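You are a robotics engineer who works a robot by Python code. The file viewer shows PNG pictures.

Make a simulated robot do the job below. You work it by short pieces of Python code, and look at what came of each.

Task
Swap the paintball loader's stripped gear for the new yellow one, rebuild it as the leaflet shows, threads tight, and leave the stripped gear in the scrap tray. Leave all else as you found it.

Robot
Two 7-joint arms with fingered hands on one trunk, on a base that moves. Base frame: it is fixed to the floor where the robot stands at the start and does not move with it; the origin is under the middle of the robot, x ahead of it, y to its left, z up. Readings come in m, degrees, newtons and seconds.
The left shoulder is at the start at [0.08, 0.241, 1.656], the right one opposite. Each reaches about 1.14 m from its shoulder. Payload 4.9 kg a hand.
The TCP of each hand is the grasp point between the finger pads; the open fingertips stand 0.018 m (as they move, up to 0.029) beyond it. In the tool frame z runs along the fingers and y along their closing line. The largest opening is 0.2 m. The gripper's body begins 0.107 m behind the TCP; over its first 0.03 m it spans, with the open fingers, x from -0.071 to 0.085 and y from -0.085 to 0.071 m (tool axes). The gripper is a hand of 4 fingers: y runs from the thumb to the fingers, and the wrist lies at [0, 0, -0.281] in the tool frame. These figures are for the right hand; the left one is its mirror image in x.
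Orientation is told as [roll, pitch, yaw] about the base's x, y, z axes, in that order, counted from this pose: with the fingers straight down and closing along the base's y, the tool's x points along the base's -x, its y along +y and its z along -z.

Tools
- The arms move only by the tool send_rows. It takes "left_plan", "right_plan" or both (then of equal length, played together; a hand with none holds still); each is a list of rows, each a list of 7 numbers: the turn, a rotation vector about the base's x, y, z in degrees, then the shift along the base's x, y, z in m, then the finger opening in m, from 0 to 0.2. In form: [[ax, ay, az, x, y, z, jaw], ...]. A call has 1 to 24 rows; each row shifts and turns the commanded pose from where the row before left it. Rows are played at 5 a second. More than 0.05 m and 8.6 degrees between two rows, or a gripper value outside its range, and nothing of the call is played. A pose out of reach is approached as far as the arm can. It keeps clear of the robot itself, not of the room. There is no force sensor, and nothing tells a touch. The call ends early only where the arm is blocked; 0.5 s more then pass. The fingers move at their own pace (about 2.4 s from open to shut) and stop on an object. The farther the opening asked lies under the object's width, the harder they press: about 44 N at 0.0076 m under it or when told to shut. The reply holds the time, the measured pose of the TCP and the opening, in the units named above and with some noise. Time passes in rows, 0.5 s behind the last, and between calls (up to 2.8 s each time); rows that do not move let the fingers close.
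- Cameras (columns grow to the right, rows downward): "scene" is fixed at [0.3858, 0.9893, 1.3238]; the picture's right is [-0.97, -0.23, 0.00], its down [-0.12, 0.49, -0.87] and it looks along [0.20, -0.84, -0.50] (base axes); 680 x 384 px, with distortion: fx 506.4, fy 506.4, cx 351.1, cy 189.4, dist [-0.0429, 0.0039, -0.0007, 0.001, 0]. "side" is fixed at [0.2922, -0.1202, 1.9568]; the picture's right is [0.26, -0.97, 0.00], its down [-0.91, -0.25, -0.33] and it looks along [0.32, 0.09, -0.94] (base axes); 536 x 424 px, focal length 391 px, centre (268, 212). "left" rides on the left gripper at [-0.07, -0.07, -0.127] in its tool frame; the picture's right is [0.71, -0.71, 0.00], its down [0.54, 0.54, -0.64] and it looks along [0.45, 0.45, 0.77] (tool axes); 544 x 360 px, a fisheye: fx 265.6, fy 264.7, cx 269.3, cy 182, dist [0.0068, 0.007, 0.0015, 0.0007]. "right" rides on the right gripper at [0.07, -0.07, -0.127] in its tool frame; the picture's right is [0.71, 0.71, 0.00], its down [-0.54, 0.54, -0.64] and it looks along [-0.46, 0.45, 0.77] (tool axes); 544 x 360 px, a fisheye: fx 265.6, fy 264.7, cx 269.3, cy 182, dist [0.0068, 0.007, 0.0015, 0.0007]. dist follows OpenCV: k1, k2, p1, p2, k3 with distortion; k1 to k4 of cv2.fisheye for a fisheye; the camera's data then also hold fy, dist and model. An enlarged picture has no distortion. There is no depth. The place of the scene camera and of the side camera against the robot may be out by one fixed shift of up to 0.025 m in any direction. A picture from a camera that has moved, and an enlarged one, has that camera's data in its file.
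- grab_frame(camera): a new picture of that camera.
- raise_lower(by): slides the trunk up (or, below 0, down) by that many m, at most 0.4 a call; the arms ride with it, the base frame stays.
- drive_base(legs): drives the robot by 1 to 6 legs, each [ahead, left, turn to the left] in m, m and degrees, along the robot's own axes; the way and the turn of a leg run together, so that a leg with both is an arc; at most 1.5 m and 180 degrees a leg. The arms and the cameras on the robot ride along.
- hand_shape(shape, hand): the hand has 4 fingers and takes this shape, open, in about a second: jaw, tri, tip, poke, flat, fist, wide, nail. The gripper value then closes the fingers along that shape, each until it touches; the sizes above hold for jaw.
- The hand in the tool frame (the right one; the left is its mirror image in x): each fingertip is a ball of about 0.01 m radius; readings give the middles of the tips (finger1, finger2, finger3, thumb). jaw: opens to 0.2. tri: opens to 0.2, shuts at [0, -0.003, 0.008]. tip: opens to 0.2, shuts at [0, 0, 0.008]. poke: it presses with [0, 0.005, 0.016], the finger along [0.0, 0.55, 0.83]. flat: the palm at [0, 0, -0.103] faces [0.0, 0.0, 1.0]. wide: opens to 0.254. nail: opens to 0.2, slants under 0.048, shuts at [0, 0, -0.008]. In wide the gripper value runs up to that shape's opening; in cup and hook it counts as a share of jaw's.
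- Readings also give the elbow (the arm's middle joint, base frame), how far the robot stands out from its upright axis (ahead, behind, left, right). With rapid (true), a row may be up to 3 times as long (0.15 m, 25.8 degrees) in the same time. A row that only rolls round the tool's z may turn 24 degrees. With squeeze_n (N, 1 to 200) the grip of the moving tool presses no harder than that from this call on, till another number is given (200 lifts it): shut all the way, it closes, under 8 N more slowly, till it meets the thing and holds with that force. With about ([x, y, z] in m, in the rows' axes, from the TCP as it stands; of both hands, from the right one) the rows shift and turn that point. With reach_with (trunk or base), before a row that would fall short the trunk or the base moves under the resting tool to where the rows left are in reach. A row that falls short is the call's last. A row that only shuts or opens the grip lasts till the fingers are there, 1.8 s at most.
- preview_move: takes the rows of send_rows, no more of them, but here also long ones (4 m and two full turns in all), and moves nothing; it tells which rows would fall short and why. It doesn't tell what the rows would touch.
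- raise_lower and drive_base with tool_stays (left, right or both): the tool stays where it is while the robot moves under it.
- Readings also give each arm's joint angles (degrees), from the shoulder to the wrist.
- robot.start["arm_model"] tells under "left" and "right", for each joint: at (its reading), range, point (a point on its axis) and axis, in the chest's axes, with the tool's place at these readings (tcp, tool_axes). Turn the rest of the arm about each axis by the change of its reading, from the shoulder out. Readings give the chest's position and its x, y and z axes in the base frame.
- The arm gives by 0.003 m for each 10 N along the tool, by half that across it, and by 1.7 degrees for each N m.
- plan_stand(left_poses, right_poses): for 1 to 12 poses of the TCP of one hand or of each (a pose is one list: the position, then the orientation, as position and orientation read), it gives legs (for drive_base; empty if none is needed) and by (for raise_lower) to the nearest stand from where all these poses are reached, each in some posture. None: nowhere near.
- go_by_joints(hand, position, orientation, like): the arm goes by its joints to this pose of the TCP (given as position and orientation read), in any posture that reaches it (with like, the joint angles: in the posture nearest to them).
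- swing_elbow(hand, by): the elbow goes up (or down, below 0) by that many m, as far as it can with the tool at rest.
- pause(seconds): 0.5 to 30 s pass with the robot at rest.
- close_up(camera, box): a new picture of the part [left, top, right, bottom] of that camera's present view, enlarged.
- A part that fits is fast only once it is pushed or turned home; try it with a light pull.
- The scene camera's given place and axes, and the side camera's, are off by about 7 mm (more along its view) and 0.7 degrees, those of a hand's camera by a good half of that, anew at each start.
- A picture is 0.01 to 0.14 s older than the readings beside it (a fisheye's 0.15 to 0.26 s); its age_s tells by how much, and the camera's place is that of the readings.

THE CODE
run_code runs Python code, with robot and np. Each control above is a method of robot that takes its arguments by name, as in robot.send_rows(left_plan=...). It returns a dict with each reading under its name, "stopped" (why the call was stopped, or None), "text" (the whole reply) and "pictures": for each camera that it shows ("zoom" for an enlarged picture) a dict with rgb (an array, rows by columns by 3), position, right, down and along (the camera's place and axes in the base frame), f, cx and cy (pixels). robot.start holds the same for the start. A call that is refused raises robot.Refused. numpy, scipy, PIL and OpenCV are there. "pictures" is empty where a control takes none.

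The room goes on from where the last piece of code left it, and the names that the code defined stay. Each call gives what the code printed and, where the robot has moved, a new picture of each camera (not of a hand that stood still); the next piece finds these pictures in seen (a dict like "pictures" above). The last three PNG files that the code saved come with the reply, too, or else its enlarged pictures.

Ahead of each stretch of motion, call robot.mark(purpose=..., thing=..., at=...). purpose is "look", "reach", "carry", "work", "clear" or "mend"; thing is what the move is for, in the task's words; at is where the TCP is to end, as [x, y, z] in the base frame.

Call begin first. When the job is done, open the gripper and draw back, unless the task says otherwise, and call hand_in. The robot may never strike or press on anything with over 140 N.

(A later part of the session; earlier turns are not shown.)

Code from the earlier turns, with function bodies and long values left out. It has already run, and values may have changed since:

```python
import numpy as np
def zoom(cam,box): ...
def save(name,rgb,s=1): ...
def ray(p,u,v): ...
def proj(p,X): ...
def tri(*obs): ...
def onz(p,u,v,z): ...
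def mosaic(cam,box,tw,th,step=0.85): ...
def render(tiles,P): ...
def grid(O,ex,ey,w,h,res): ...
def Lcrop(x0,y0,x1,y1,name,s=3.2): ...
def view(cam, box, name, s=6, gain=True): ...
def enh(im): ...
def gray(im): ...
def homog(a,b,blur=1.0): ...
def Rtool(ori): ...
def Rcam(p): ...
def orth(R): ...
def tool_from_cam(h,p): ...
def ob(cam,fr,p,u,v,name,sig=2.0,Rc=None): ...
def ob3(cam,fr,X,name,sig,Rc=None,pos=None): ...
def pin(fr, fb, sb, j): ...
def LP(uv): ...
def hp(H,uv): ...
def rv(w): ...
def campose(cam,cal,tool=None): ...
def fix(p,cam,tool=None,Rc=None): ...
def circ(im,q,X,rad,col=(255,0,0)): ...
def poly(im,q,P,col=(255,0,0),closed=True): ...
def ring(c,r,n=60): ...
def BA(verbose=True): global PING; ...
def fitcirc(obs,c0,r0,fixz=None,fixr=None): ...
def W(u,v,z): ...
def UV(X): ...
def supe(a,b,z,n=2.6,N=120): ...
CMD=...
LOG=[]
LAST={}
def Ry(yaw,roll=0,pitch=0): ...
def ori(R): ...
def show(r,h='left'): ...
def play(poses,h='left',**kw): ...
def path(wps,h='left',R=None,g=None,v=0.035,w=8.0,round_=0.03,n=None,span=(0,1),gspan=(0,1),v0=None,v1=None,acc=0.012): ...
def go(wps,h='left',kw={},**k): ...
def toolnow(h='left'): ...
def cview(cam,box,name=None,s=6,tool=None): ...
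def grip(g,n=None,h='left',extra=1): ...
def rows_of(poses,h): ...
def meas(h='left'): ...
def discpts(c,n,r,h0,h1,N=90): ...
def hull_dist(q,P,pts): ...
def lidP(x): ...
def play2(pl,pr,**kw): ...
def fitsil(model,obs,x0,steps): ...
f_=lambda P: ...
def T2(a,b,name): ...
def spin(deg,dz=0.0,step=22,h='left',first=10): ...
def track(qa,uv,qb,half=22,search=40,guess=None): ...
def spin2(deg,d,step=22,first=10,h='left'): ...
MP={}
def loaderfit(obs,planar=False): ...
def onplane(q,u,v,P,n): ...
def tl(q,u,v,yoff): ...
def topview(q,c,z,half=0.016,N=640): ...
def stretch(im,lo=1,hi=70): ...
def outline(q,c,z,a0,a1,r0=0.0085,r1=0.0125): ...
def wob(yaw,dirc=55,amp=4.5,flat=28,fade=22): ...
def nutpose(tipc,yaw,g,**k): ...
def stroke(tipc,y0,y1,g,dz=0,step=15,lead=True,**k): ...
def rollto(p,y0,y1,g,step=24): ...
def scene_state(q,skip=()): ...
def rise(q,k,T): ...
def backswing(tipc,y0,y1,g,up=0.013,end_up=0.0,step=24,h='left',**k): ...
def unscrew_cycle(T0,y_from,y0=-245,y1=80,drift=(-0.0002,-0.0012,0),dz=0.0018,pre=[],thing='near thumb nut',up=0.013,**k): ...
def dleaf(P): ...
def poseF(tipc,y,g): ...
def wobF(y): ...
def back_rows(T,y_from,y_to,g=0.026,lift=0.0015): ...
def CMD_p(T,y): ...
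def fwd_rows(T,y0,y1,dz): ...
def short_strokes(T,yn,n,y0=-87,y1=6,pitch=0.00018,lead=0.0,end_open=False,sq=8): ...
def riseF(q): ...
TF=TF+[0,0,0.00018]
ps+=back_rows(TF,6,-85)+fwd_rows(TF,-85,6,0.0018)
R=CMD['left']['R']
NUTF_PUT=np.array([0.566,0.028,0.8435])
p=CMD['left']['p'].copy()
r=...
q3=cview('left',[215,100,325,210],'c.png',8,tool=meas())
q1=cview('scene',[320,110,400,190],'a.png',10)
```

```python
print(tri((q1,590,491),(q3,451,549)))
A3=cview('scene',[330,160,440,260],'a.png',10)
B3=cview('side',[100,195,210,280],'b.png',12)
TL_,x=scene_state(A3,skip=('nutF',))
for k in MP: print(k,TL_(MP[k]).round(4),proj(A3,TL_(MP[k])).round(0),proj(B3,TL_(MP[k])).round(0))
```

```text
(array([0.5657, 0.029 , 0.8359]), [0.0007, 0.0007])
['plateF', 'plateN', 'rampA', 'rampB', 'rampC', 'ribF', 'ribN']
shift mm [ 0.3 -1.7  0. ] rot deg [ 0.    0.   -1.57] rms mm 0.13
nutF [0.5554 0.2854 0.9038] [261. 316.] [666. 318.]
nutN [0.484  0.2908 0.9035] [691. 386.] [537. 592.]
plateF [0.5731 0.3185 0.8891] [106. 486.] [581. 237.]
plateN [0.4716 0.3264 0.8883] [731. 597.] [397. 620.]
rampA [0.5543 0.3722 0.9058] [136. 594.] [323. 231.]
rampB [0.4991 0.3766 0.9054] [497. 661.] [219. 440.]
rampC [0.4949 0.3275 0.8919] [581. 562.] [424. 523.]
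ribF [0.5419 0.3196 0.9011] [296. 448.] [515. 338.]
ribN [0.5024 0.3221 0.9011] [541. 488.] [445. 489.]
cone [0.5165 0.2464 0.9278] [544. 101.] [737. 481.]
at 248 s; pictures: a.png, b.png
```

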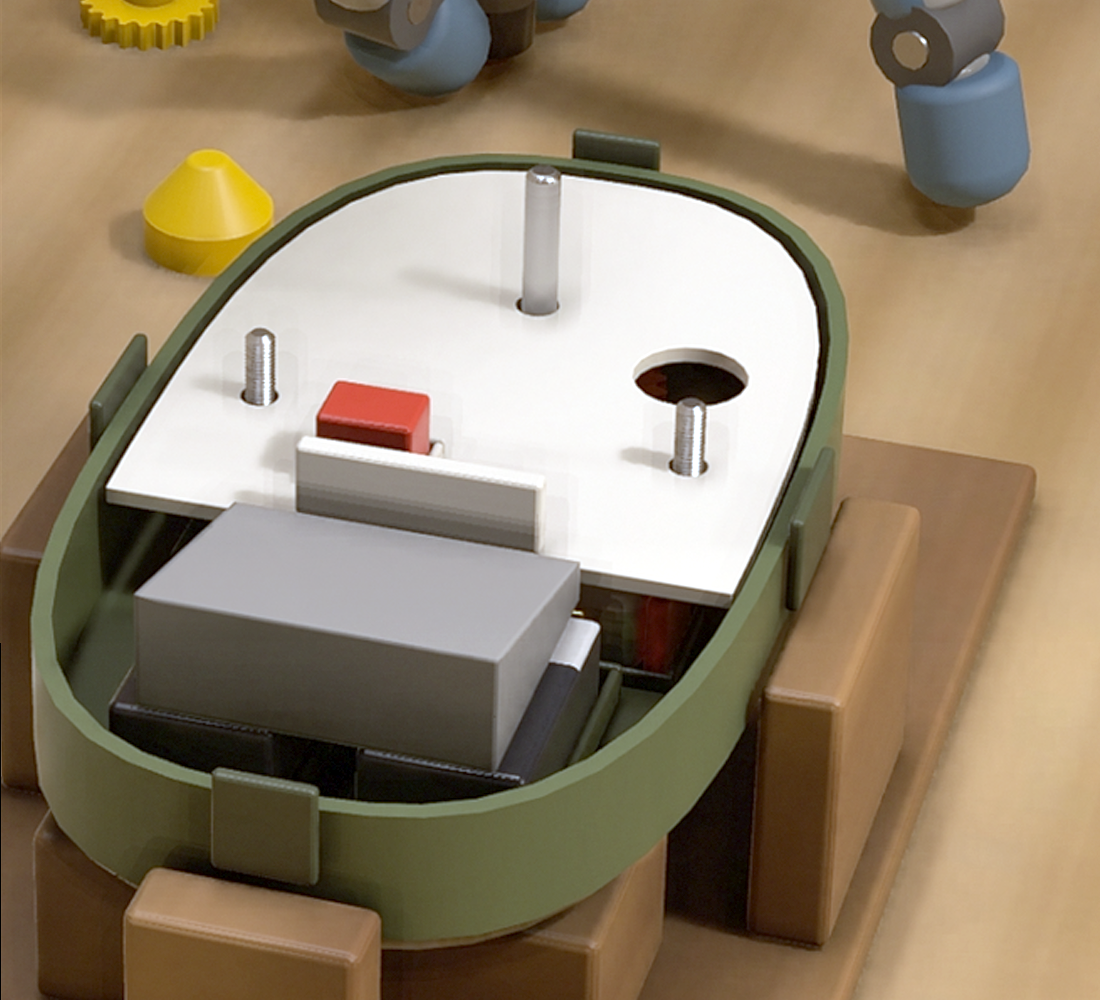

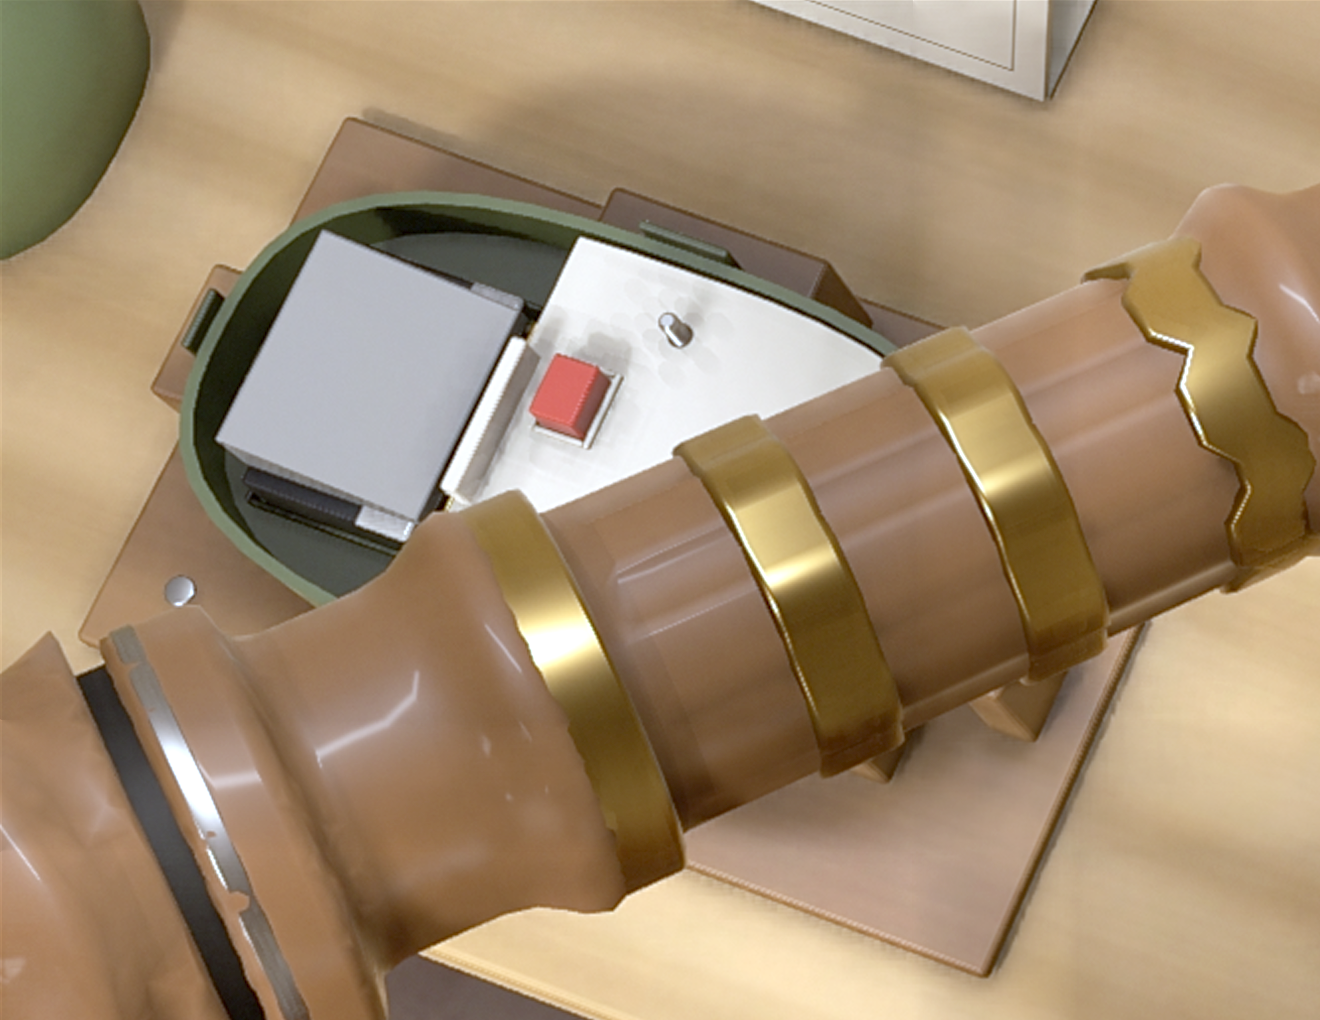

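```python
for h,c,r in LOG:
    if h=='left' and r.get('left_shape')=='nail':
        print(r['time_s'],c['p'].round(4),c['g'],r[h+'_position'],r[h+'_orientation'],r[h+'_opening'], r[h+'_fingertips'])
import os; print(sorted(os.listdir('.'))[:200])
```

```text
82.3 [0.516  0.2463 0.9448] 0.036000000000000004 [0.5152, 0.2497, 0.9438] [-0.3, 0.0, -95.5] 0.05 [[-0.1465, 0.0001, -0.013], [-0.0002, 0.0304, -0.0082], [0.1452, -0.0002, -0.0131], [-0.0003, -0.0343, -0.006]]
84.5 [0.5162 0.2468 0.8945] 0.042 [0.5158, 0.2502, 0.8927] [-0.3, 3.2, -95.7] 0.0414 [[-0.1465, 0.0001, -0.013], [0.0006, 0.0304, -0.0087], [0.1445, -0.0004, -0.0117], [-0.0004, -0.0309, -0.0087]]
86.4 [0.5162 0.2468 0.8945] 0.0 [0.515, 0.2498, 0.8933] [-0.2, 3.3, -95.7] 0.02 [[-0.1289, 0.0001, -0.0016], [-0.0014, 0.0204, -0.0078], [0.1369, 0.0005, -0.0056], [-0.0003, -0.0193, -0.0081]]
88.5 [0.5162 0.2468 0.9345] 0.0 [0.5149, 0.2501, 0.9341] [-0.2, 3.1, -95.6] 0.0193 [[-0.1175, 0.0001, 0.0055], [0.0002, 0.0196, -0.008], [0.1287, -0.0005, 0.0006], [-0.0003, -0.0193, -0.0081]]
91.5 [ 0.55   -0.055   0.8535] 0.0 [0.5484, -0.0538, 0.8505] [-0.3, 3.2, -95.7] 0.0191 [[-0.1167, -0.0001, 0.0062], [0.0002, 0.0196, -0.008], [0.1287, -0.0005, 0.0006], [-0.0003, -0.0193, -0.0081]]
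92.8 [ 0.55   -0.058   0.8252] 0.0 [0.5488, -0.0562, 0.8233] [-0.2, 3.1, -95.7] 0.0192 [[-0.1167, -0.0001, 0.0062], [-0.0011, 0.0201, -0.0077], [0.1287, -0.0005, 0.0006], [0.0004, -0.0179, -0.0078]]
94.5 [ 0.55   -0.058   0.8252] 0.042 [0.5485, -0.0561, 0.8229] [-0.2, 3.1, -95.7] 0.0417 [[-0.1458, 0.0004, -0.0125], [-0.0003, 0.0311, -0.0081], [0.1404, 0.0003, -0.0087], [-0.0008, -0.0303, -0.0074]]
96.6 [0.52 0.08 0.97] 0.042 [0.5188, 0.0823, 0.9687] [0.2, 0.0, -124.8] 0.0417 [[-0.1458, 0.0004, -0.0125], [-0.0003, 0.0311, -0.0081], [0.1442, 0.0, -0.0111], [-0.0008, -0.0303, -0.0074]]
['.link', '.mark', '.new', '.shown', 'L1.png', 'L2.png', 'a.png', 'b.png', 'c.png', 'now.json', 'pics', 'printed.txt']
at 248 s; pictures: none, as the robot has not moved
```

```python
for a,b in (((336,381),(600,366)),((430,394),(575,430)),((416,428),(530,414)),((318,415),(557,354))):
    X,e=tri((A3,*a),(B3,*b)); print(X.round(4),e)
print('far stud',tri((A3,260,332),(B3,668,321)),tri((A3,259,398),(B3,679,336)))
YL=-2.9-1.57
EUl=np.array([np.sin(np.radians(YL)),-np.cos(np.radians(YL)),0]); EVl=np.array([np.cos(np.radians(YL)),np.sin(np.radians(YL)),0])
RIB=0.5*(TL_(MP['ribF'])+TL_(MP['ribN']))+EUl*0.0017; print('rib',RIB,EUl,EVl)
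robot.mark(purpose='clear',thing='far thumb nut',at=[0.563,0.05,0.95])
p=CMD['left']['p'].copy(); R=CMD['left']['R']
r=play([(p-[0,0,0.001],R,0.0),(p-[0,0,0.001],R,0.03)],'left')
r=go([[0.566,0.028,0.89],[0.556,0.08,0.95]],R=Ry(-15),v=0.04,v1=0.012)
r=robot.hand_shape(shape='nail',hand='left'); LAST.update(r); CMD['left']['g']=0.2; show(r)
PR=RIB-EVl*0.0085; PR[2]=0.93
robot.mark(purpose='reach',thing='floor plate',at=[float(PR[0]),float(PR[1]),0.898])
ps=path([[0.52,0.27,0.955],PR+[0,-0.002,0.003]],R=Ry(YL),g=0.018,v=0.03,gspan=(0,0.05))
r=play(ps,'left'); print(r['left_fingertips'])
q3=cview('left',[190,70,360,230],'c.png',6,tool=meas())
q1=cview('scene',[330,160,440,260],'a.png',10)
```

```text
[0.5405 0.2975 0.9008] [0.0002, 0.0002]
[0.5245 0.2978 0.9005] [0.0003, 0.0003]
[0.5249 0.3093 0.9011] [0.0001, 0.0001]
[0.5408 0.3086 0.9009] [0.0, 0.0]
far stud (array([0.5555, 0.2858, 0.901 ]), [0.0, 0.0]) (array([0.5555, 0.2865, 0.8889]), [0.0, 0.0])
rib [0.522  0.3191 0.9011] [-0.0779 -0.997   0.    ] [ 0.997  -0.0779  0.    ]
t 249.8 stop None pos [0.5658, 0.0309, 0.8395] ori [-0.2, 0.1, -24.7] open 0.0289 | cmd [0.566  0.028  0.8425] [  0.   0. -25.] d(mm) [-0.2  2.9 -3. ]
t 251.4 stop None pos [0.5553, 0.0835, 0.9471] ori [-0.3, 0.2, -14.7] open 0.0293 | cmd [0.556 0.08  0.95 ] [  0.   0. -15.] d(mm) [-0.7  3.5 -2.9]
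t 252.3 stop None pos [0.5554, 0.0835, 0.9469] ori [-0.2, 0.5, -14.7] open 0.1891 | cmd [0.556 0.08  0.95 ] [  0.   0. -15.] d(mm) [-0.6  3.5 -3.1]
t 255.0 stop None pos [0.5134, 0.3208, 0.9293] ori [-0.5, 0.3, -4.5] open 0.0502 | cmd [0.5135 0.3178 0.933 ] [ 0.   0.  -4.5] d(mm) [-0.1  3.  -3.7]
[[-0.1454, 0.0002, -0.0131], [-0.0002, 0.0289, -0.0074], [0.1462, -0.0009, -0.0142], [-0.0001, -0.0409, 0.0015]]
at 256 s; pictures: scene, left, side, c.png, a.png
```

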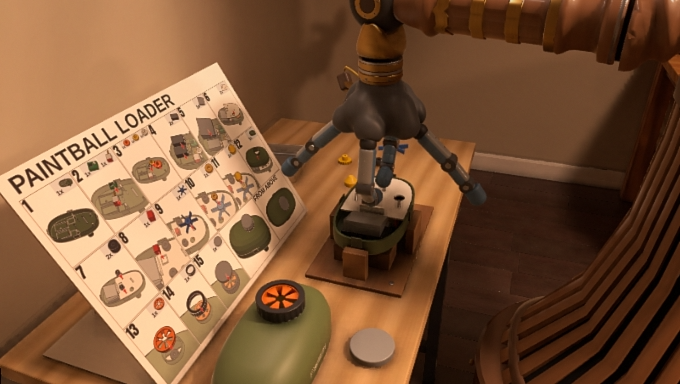

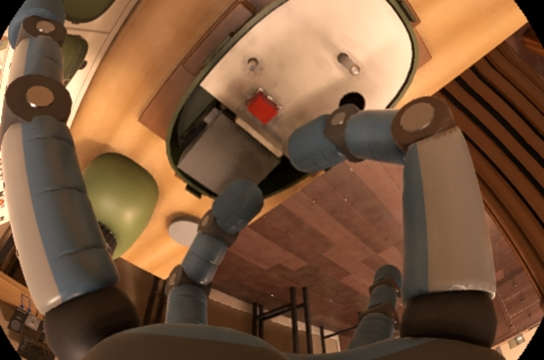

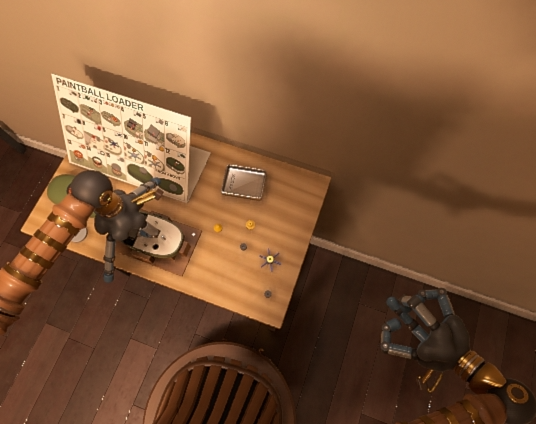

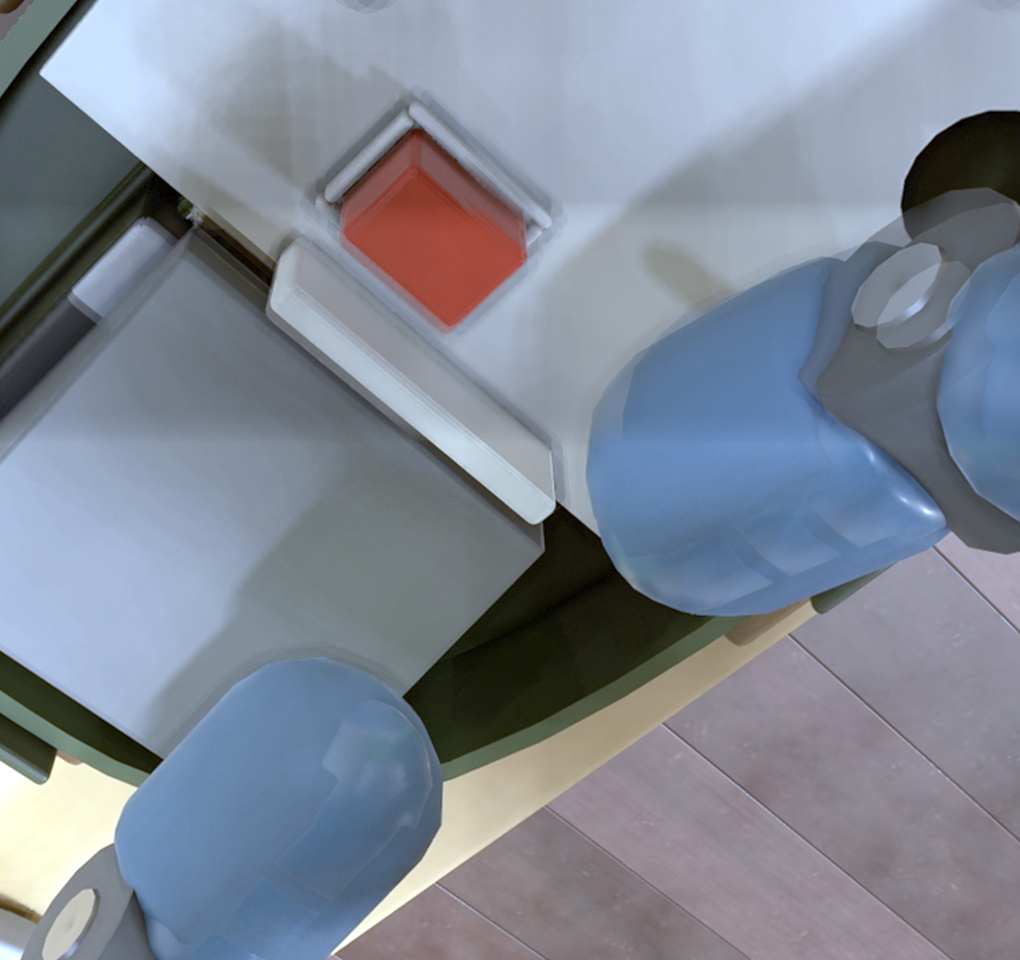

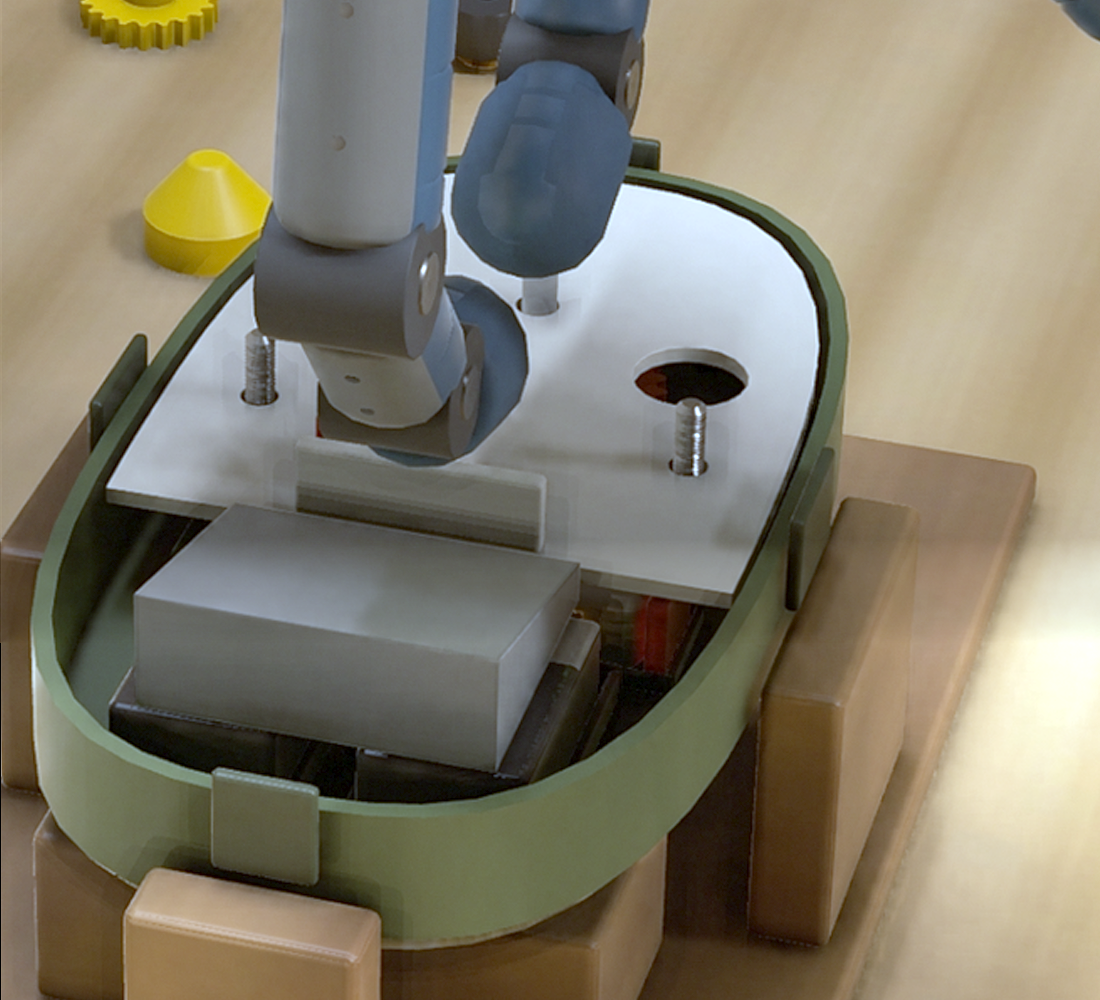

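```python
q3=cview('left',[190,70,360,230],'c.png',6,tool=meas())
q2=cview('side',[100,195,210,280],'b.png',12)
for uv in ((272,312),(290,291),(535,524),(555,503)): print(uv,onz(q3,*uv,0.9011).round(4))
print(meas()[0])
```

```text
(272, 312) [0.5418 0.3205 0.9011]
(290, 291) [0.5418 0.3174 0.9011]
(535, 524) [0.503  0.323  0.9011]
(555, 503) [0.5032 0.3193 0.9011]
[0.5134 0.3208 0.9293]
at 256 s; pictures: c.png, b.png
```

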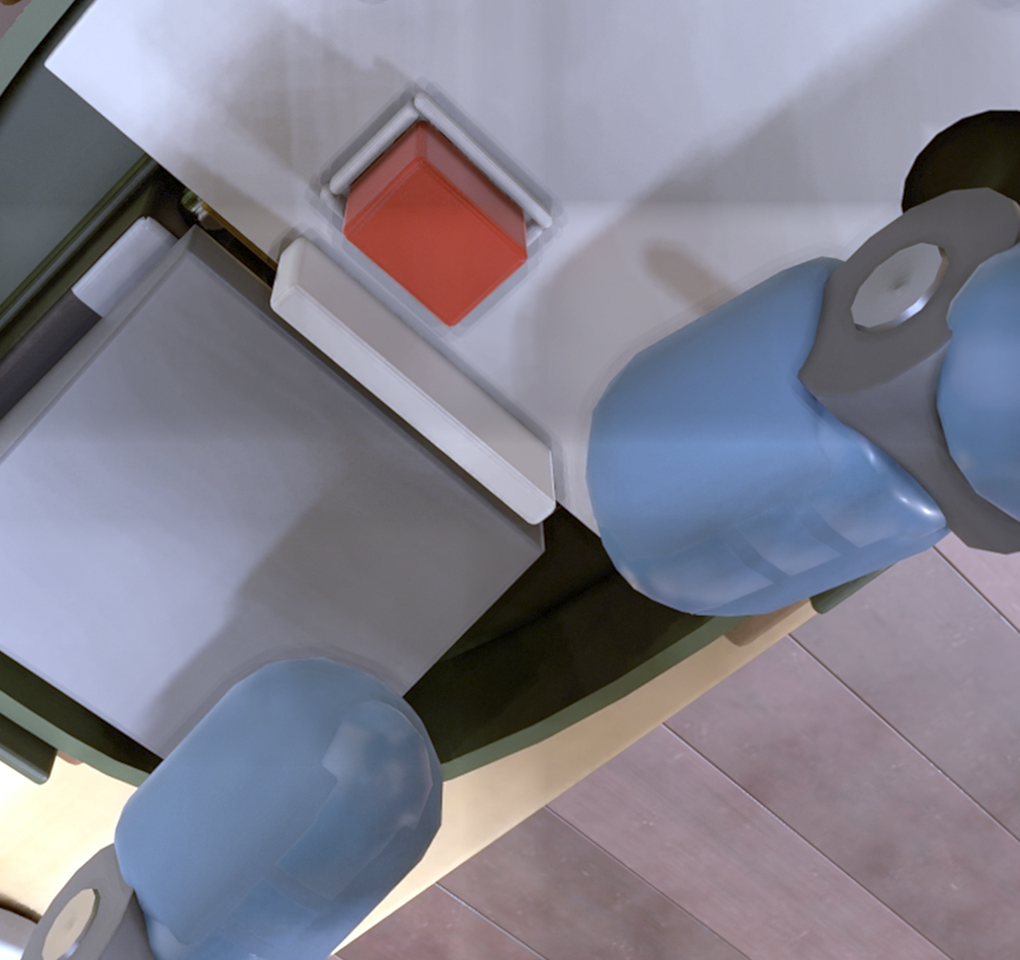

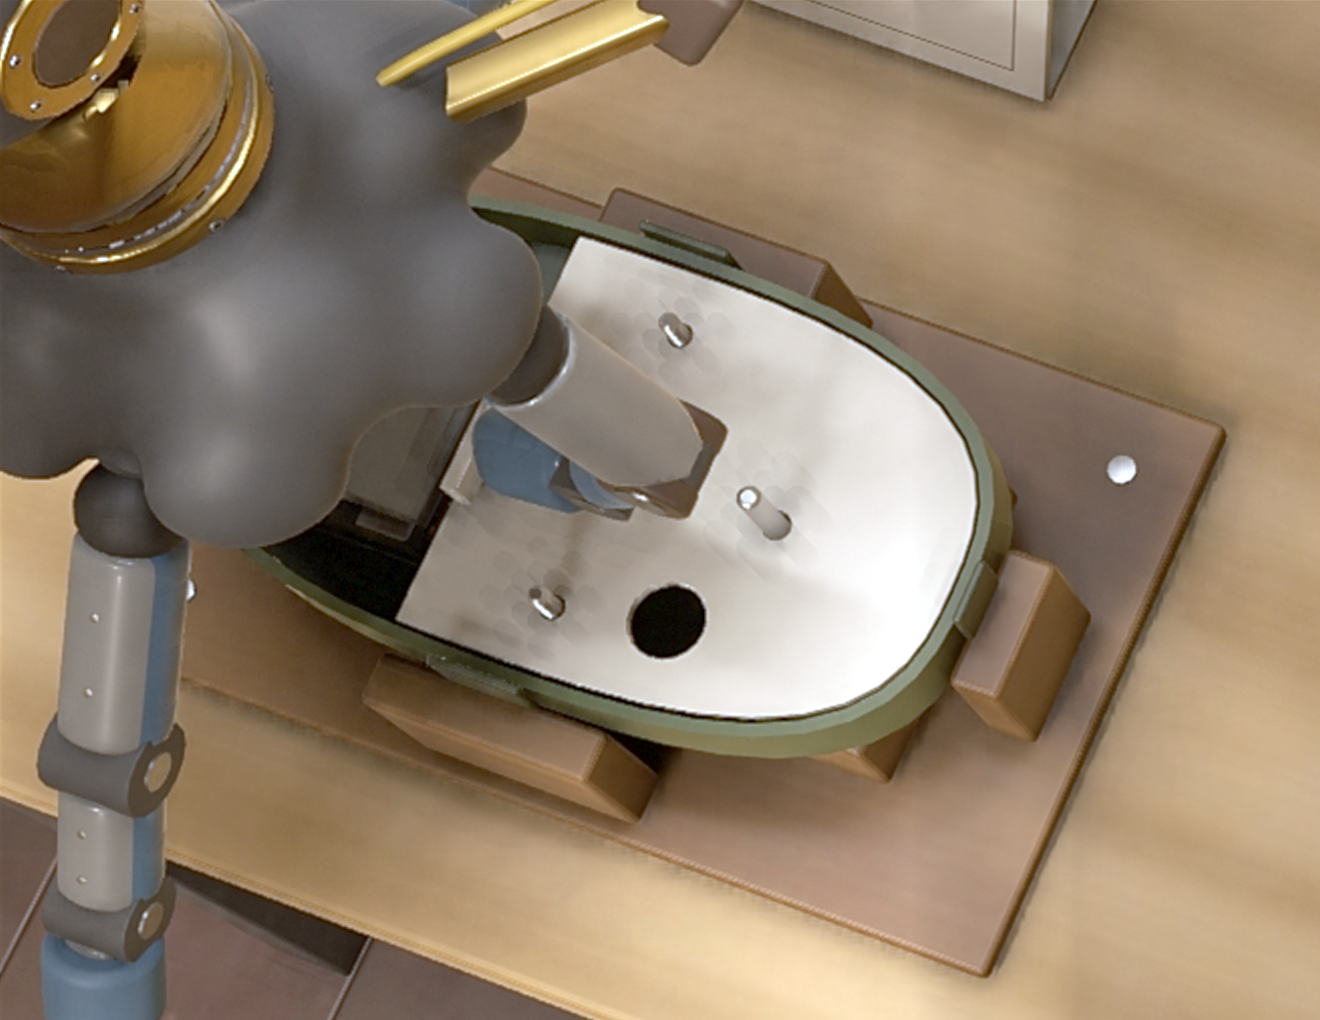

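```python
PG=np.array([0.5135,0.3176,0.9008])
r=go([PG],v=0.012,v1=0.002,acc=0.006); print(r['left_fingertips'])
q3=cview('left',[190,70,360,230],'c.png',6,tool=meas())
q1=cview('scene',[330,160,440,260],'a.png',10)
```

```text
t 256.8 stop None pos [0.5125, 0.3221, 0.8979] ori [-0.2, 0.3, -4.5] open 0.0179 | cmd [0.5135 0.3176 0.9008] [ 0.   0.  -4.5] d(mm) [-1.   4.5 -2.9]
[[-0.1454, 0.0002, -0.0131], [-0.0001, 0.0175, -0.0093], [0.1455, 0.0003, -0.0134], [0.0005, -0.0191, -0.0074]]
at 257 s; pictures: scene, left, side, c.png, a.png
```

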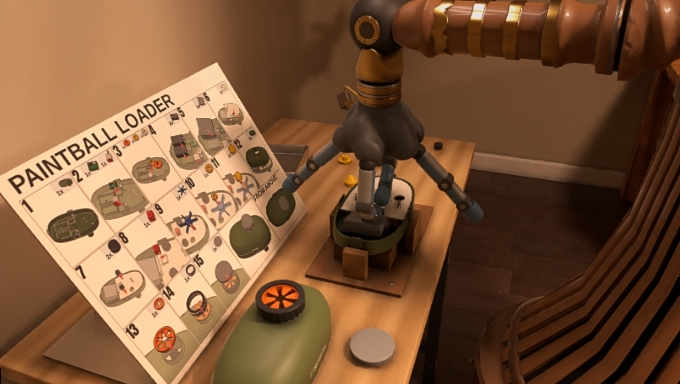

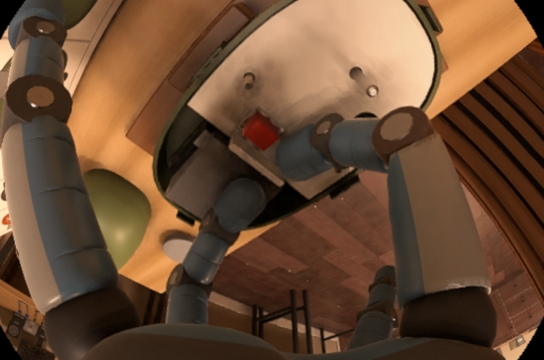

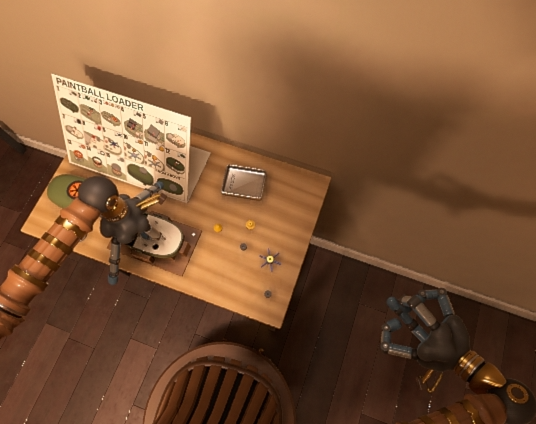

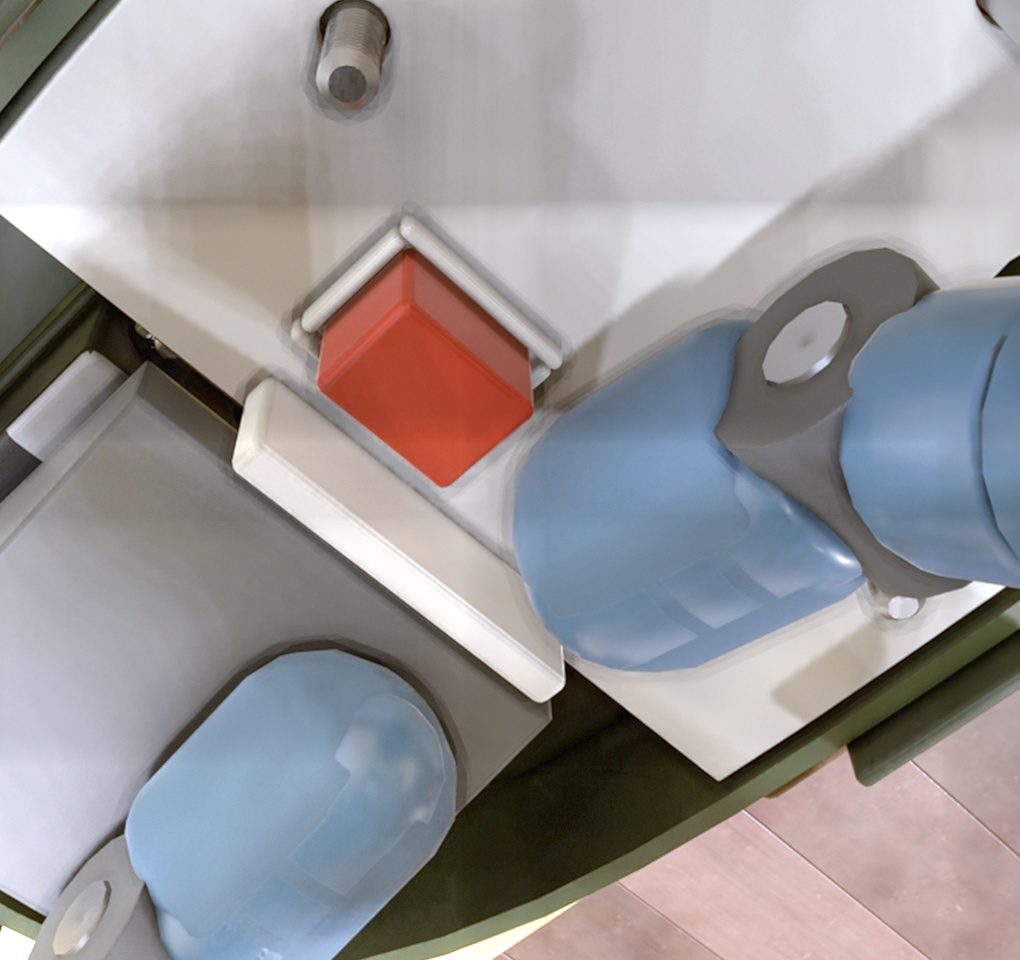

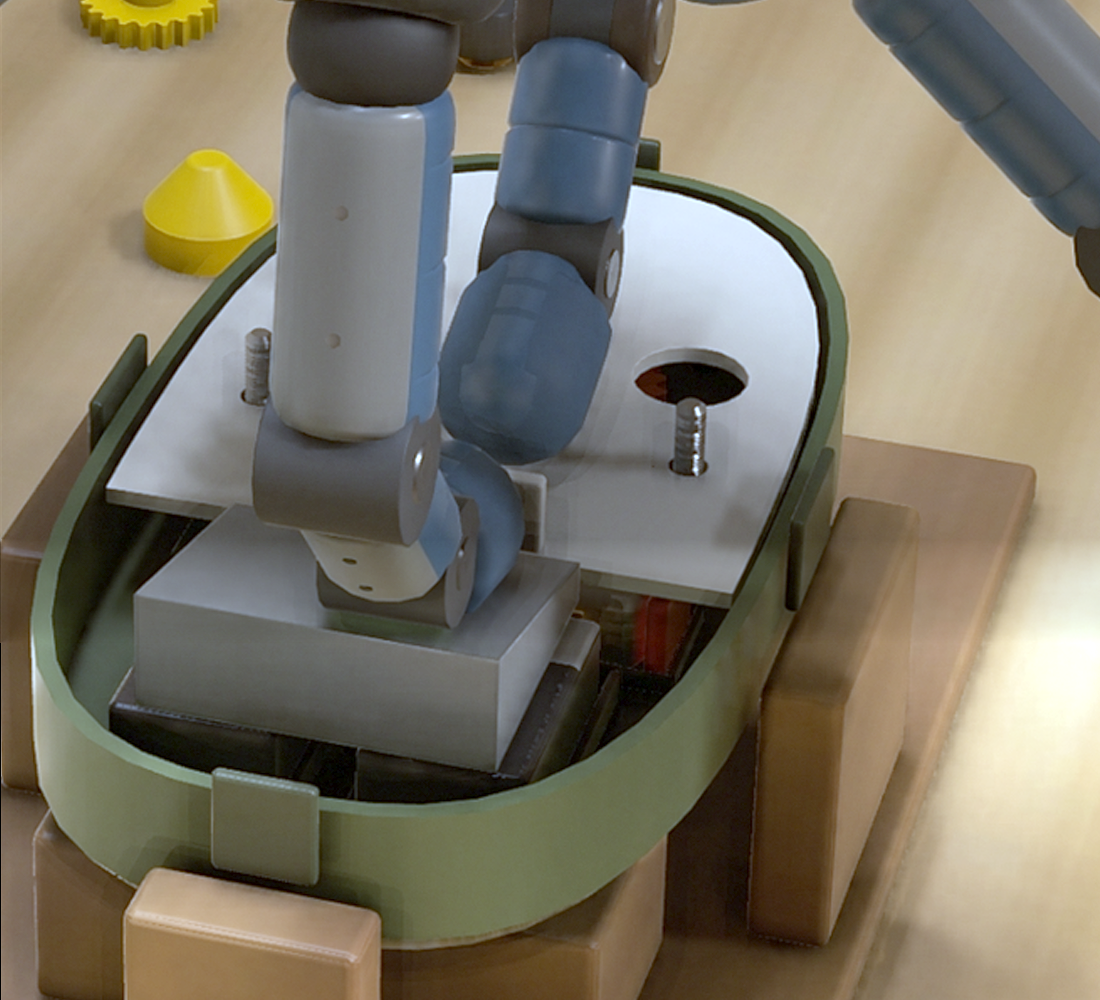

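```python
PG=np.array([0.5138,0.3165,0.9006])
r=play([(PG,Ry(YL),0.018),(PG,Ry(YL),0.0),(PG,Ry(YL),0.0)],'left',squeeze_n=15); print(r['left_fingertips'])
q3=cview('left',[190,70,360,230],'c.png',6,tool=meas())
q1=cview('scene',[330,160,440,260],'a.png',10)
```

```text
t 259.2 stop None pos [0.5134, 0.32, 0.8969] ori [-0.4, 0.2, -4.4] open 0.0002 | cmd [0.5138 0.3165 0.9006] [ 0.   0.  -4.5] d(mm) [-0.4  3.5 -3.7]
[[-0.1185, 0.0, 0.0065], [-0.0002, 0.0094, -0.0091], [0.1195, -0.0003, 0.0046], [0.0003, -0.0079, -0.0091]]
at 259 s; pictures: scene, left, side, c.png, a.png
```

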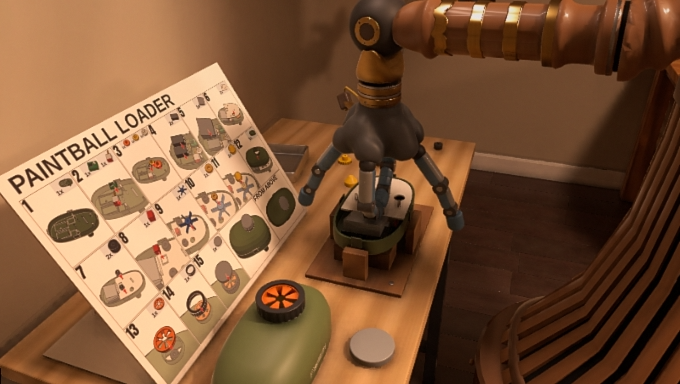

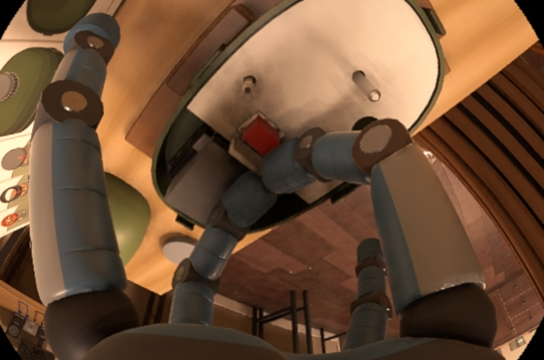

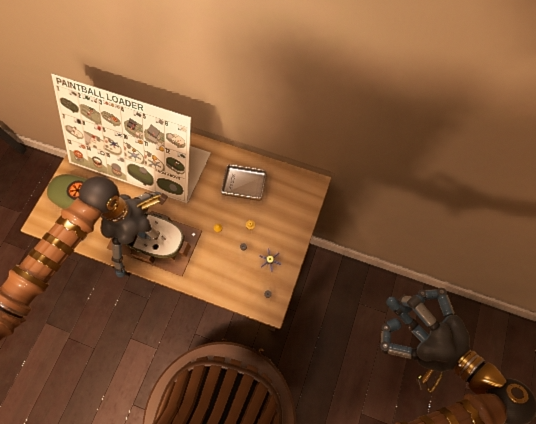

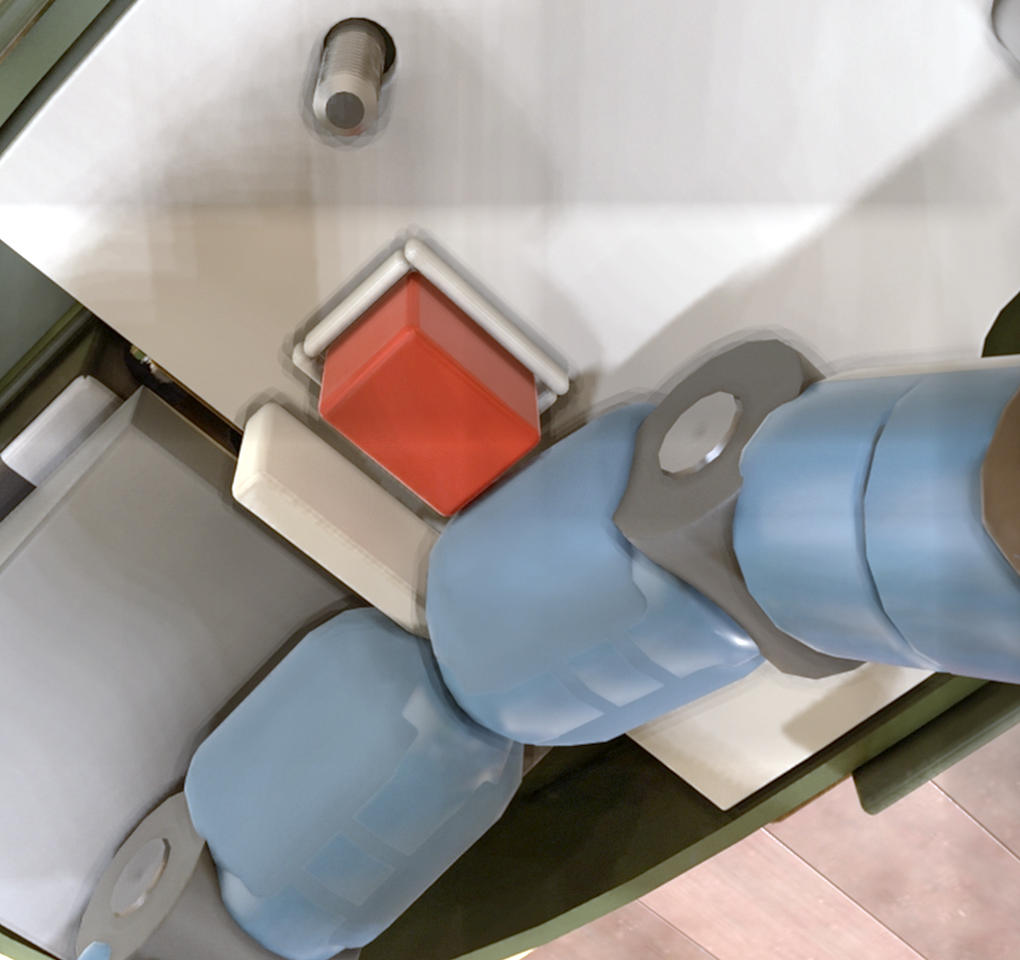

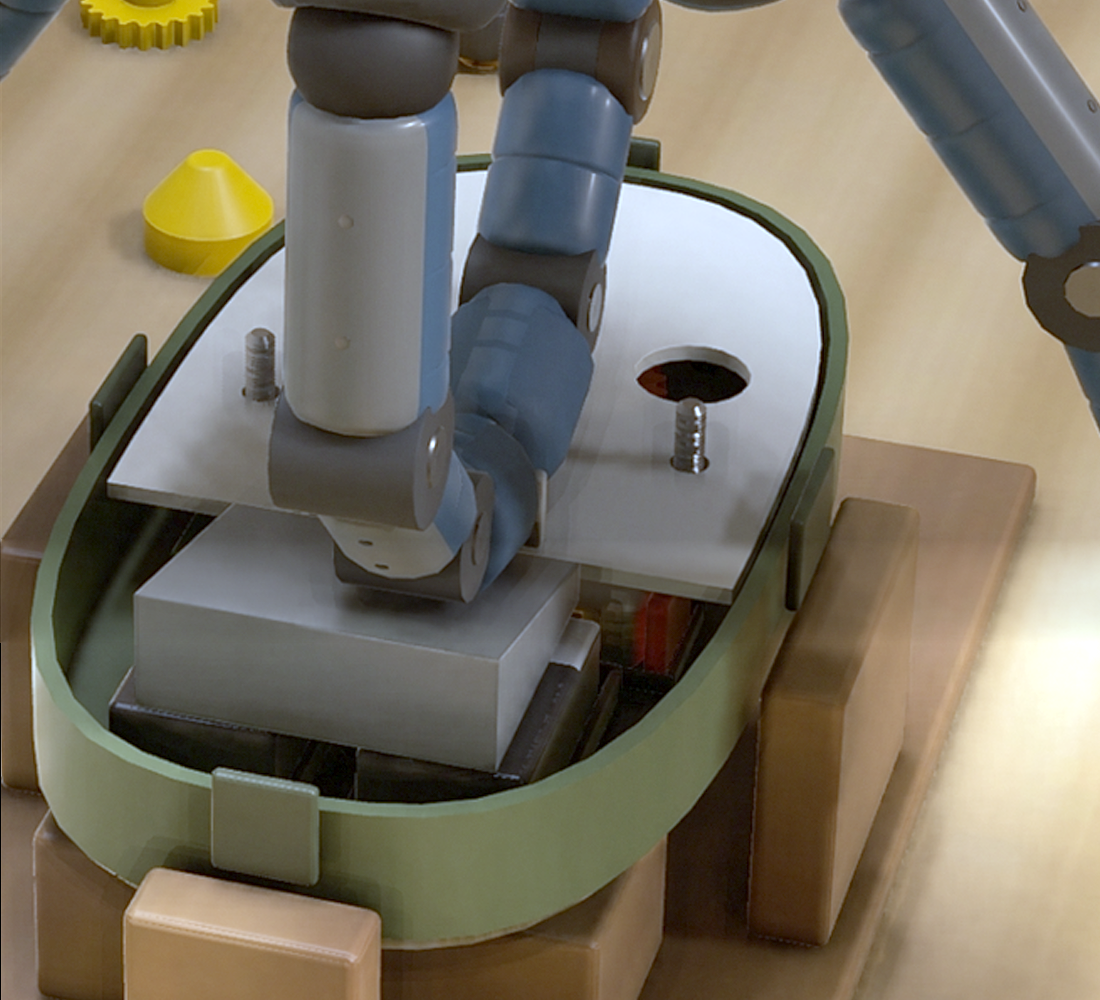

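```python
robot.mark(purpose='carry',thing='floor plate',at=[0.447,0.085,0.83])
r=play([(PG+[0,0,z],Ry(YL),0.0) for z in (0.001,0.003,0.0055,0.008)],'left'); print(r['left_fingertips'])
q3=cview('left',[150,0,450,230],'c.png',4,tool=meas())
q1=cview('scene',[330,160,440,260],'a.png',10)
```

```text
t 260.3 stop None pos [0.5144, 0.3204, 0.9057] ori [-0.4, 0.1, -4.5] open 0.0002 | cmd [0.5138 0.3165 0.9086] [ 0.   0.  -4.5] d(mm) [ 0.6  3.9 -2.9]
[[-0.1151, 0.0005, 0.0053], [-0.0002, 0.0094, -0.0091], [0.1156, -0.0005, 0.0062], [0.0003, -0.0079, -0.0091]]
at 260 s; pictures: scene, left, side, c.png, a.png
```

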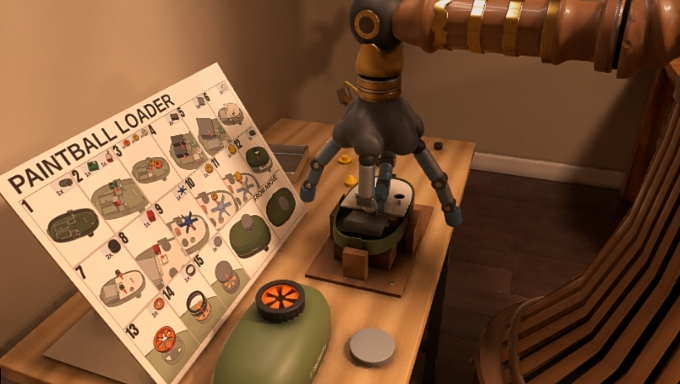

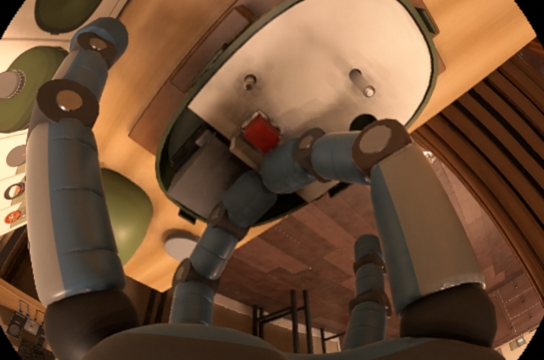

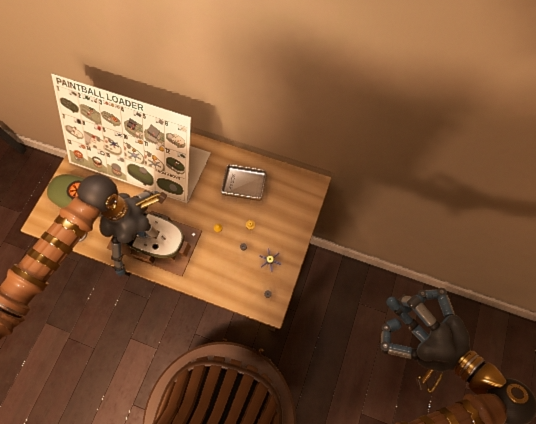

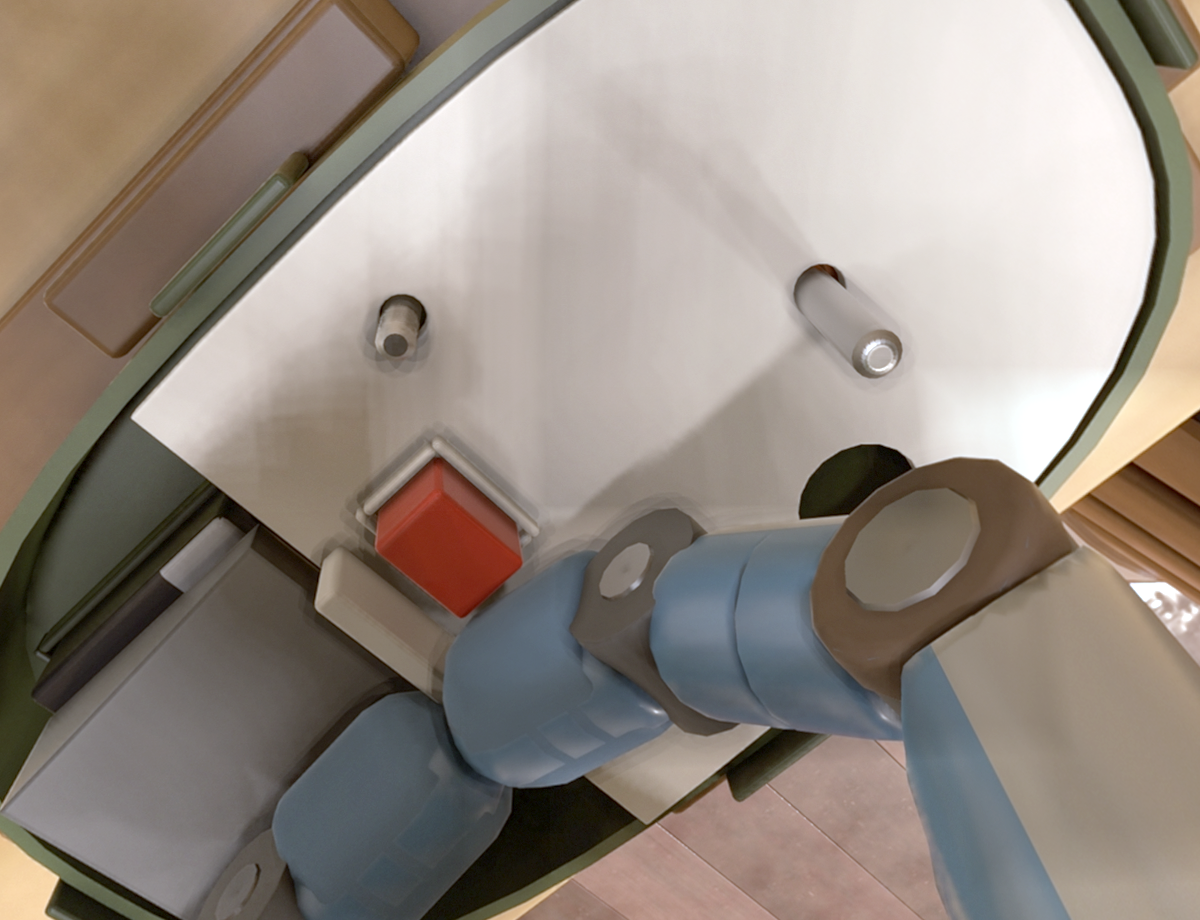

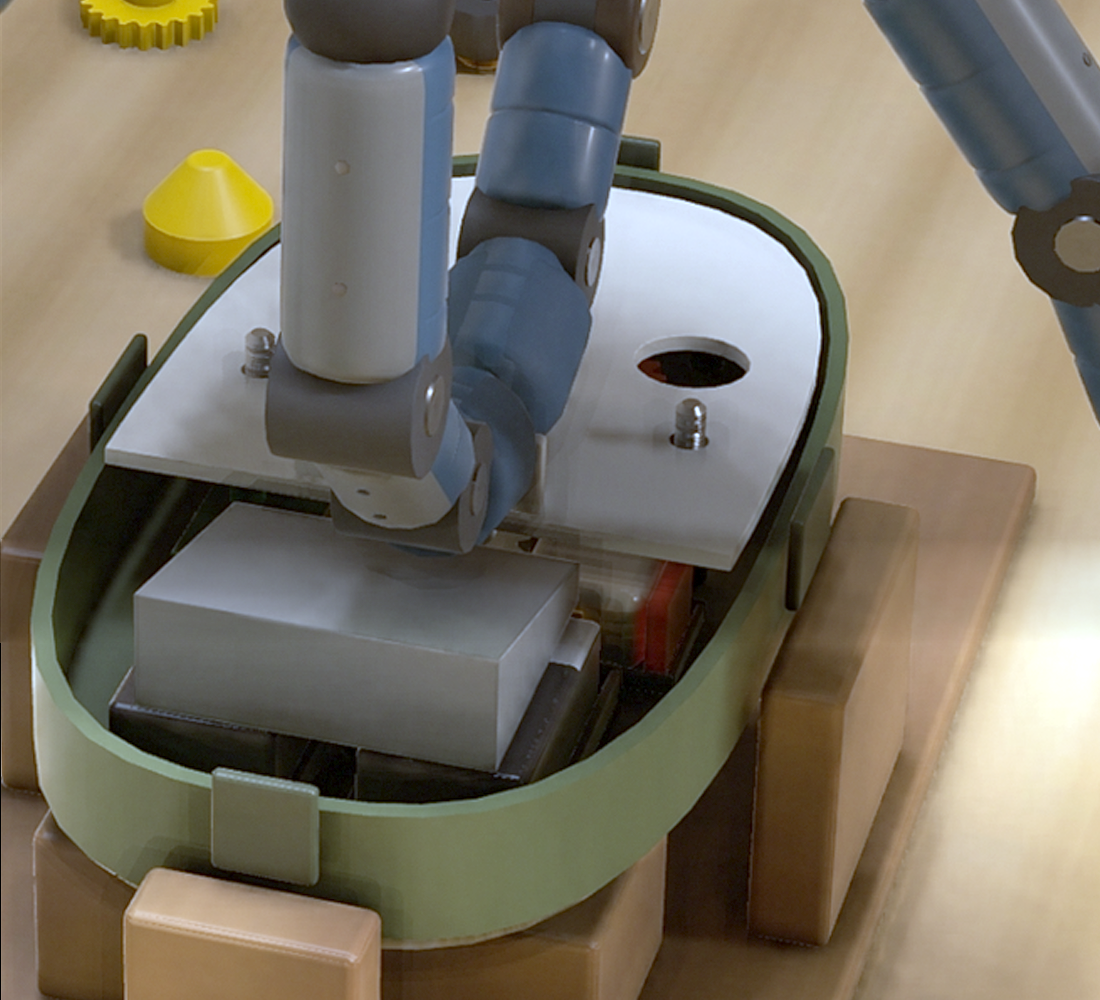

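```python
def Rp(t,y=None): 
    y=YL if y is None else y
    return rv(np.array([np.cos(np.radians(y)),np.sin(np.radians(y)),0])*np.radians(-t))@Ry(y)
r=play([(PG+[-0.0003,0.0004,z],Rp(t),0.0) for z,t in ((0.0085,1.5),(0.009,3),(0.0095,4.5),(0.010,6))],'left'); print(r['left_fingertips'])
q3=cview('left',[150,0,450,230],'c.png',4,tool=meas())
q1=cview('scene',[330,160,440,260],'a.png',10)
```

```text
t 261.4 stop None pos [0.5144, 0.3195, 0.9072] ori [-5.9, 0.4, -4.4] open 0.0002 | cmd [0.5135 0.3169 0.9106] [-6.  -0.  -4.5] d(mm) [ 0.9  2.6 -3.4]
[[-0.1151, 0.0005, 0.0053], [-0.0002, 0.0094, -0.0091], [0.1156, -0.0005, 0.0062], [0.0003, -0.0079, -0.0091]]
at 261 s; pictures: scene, left, side, c.png, a.png
```

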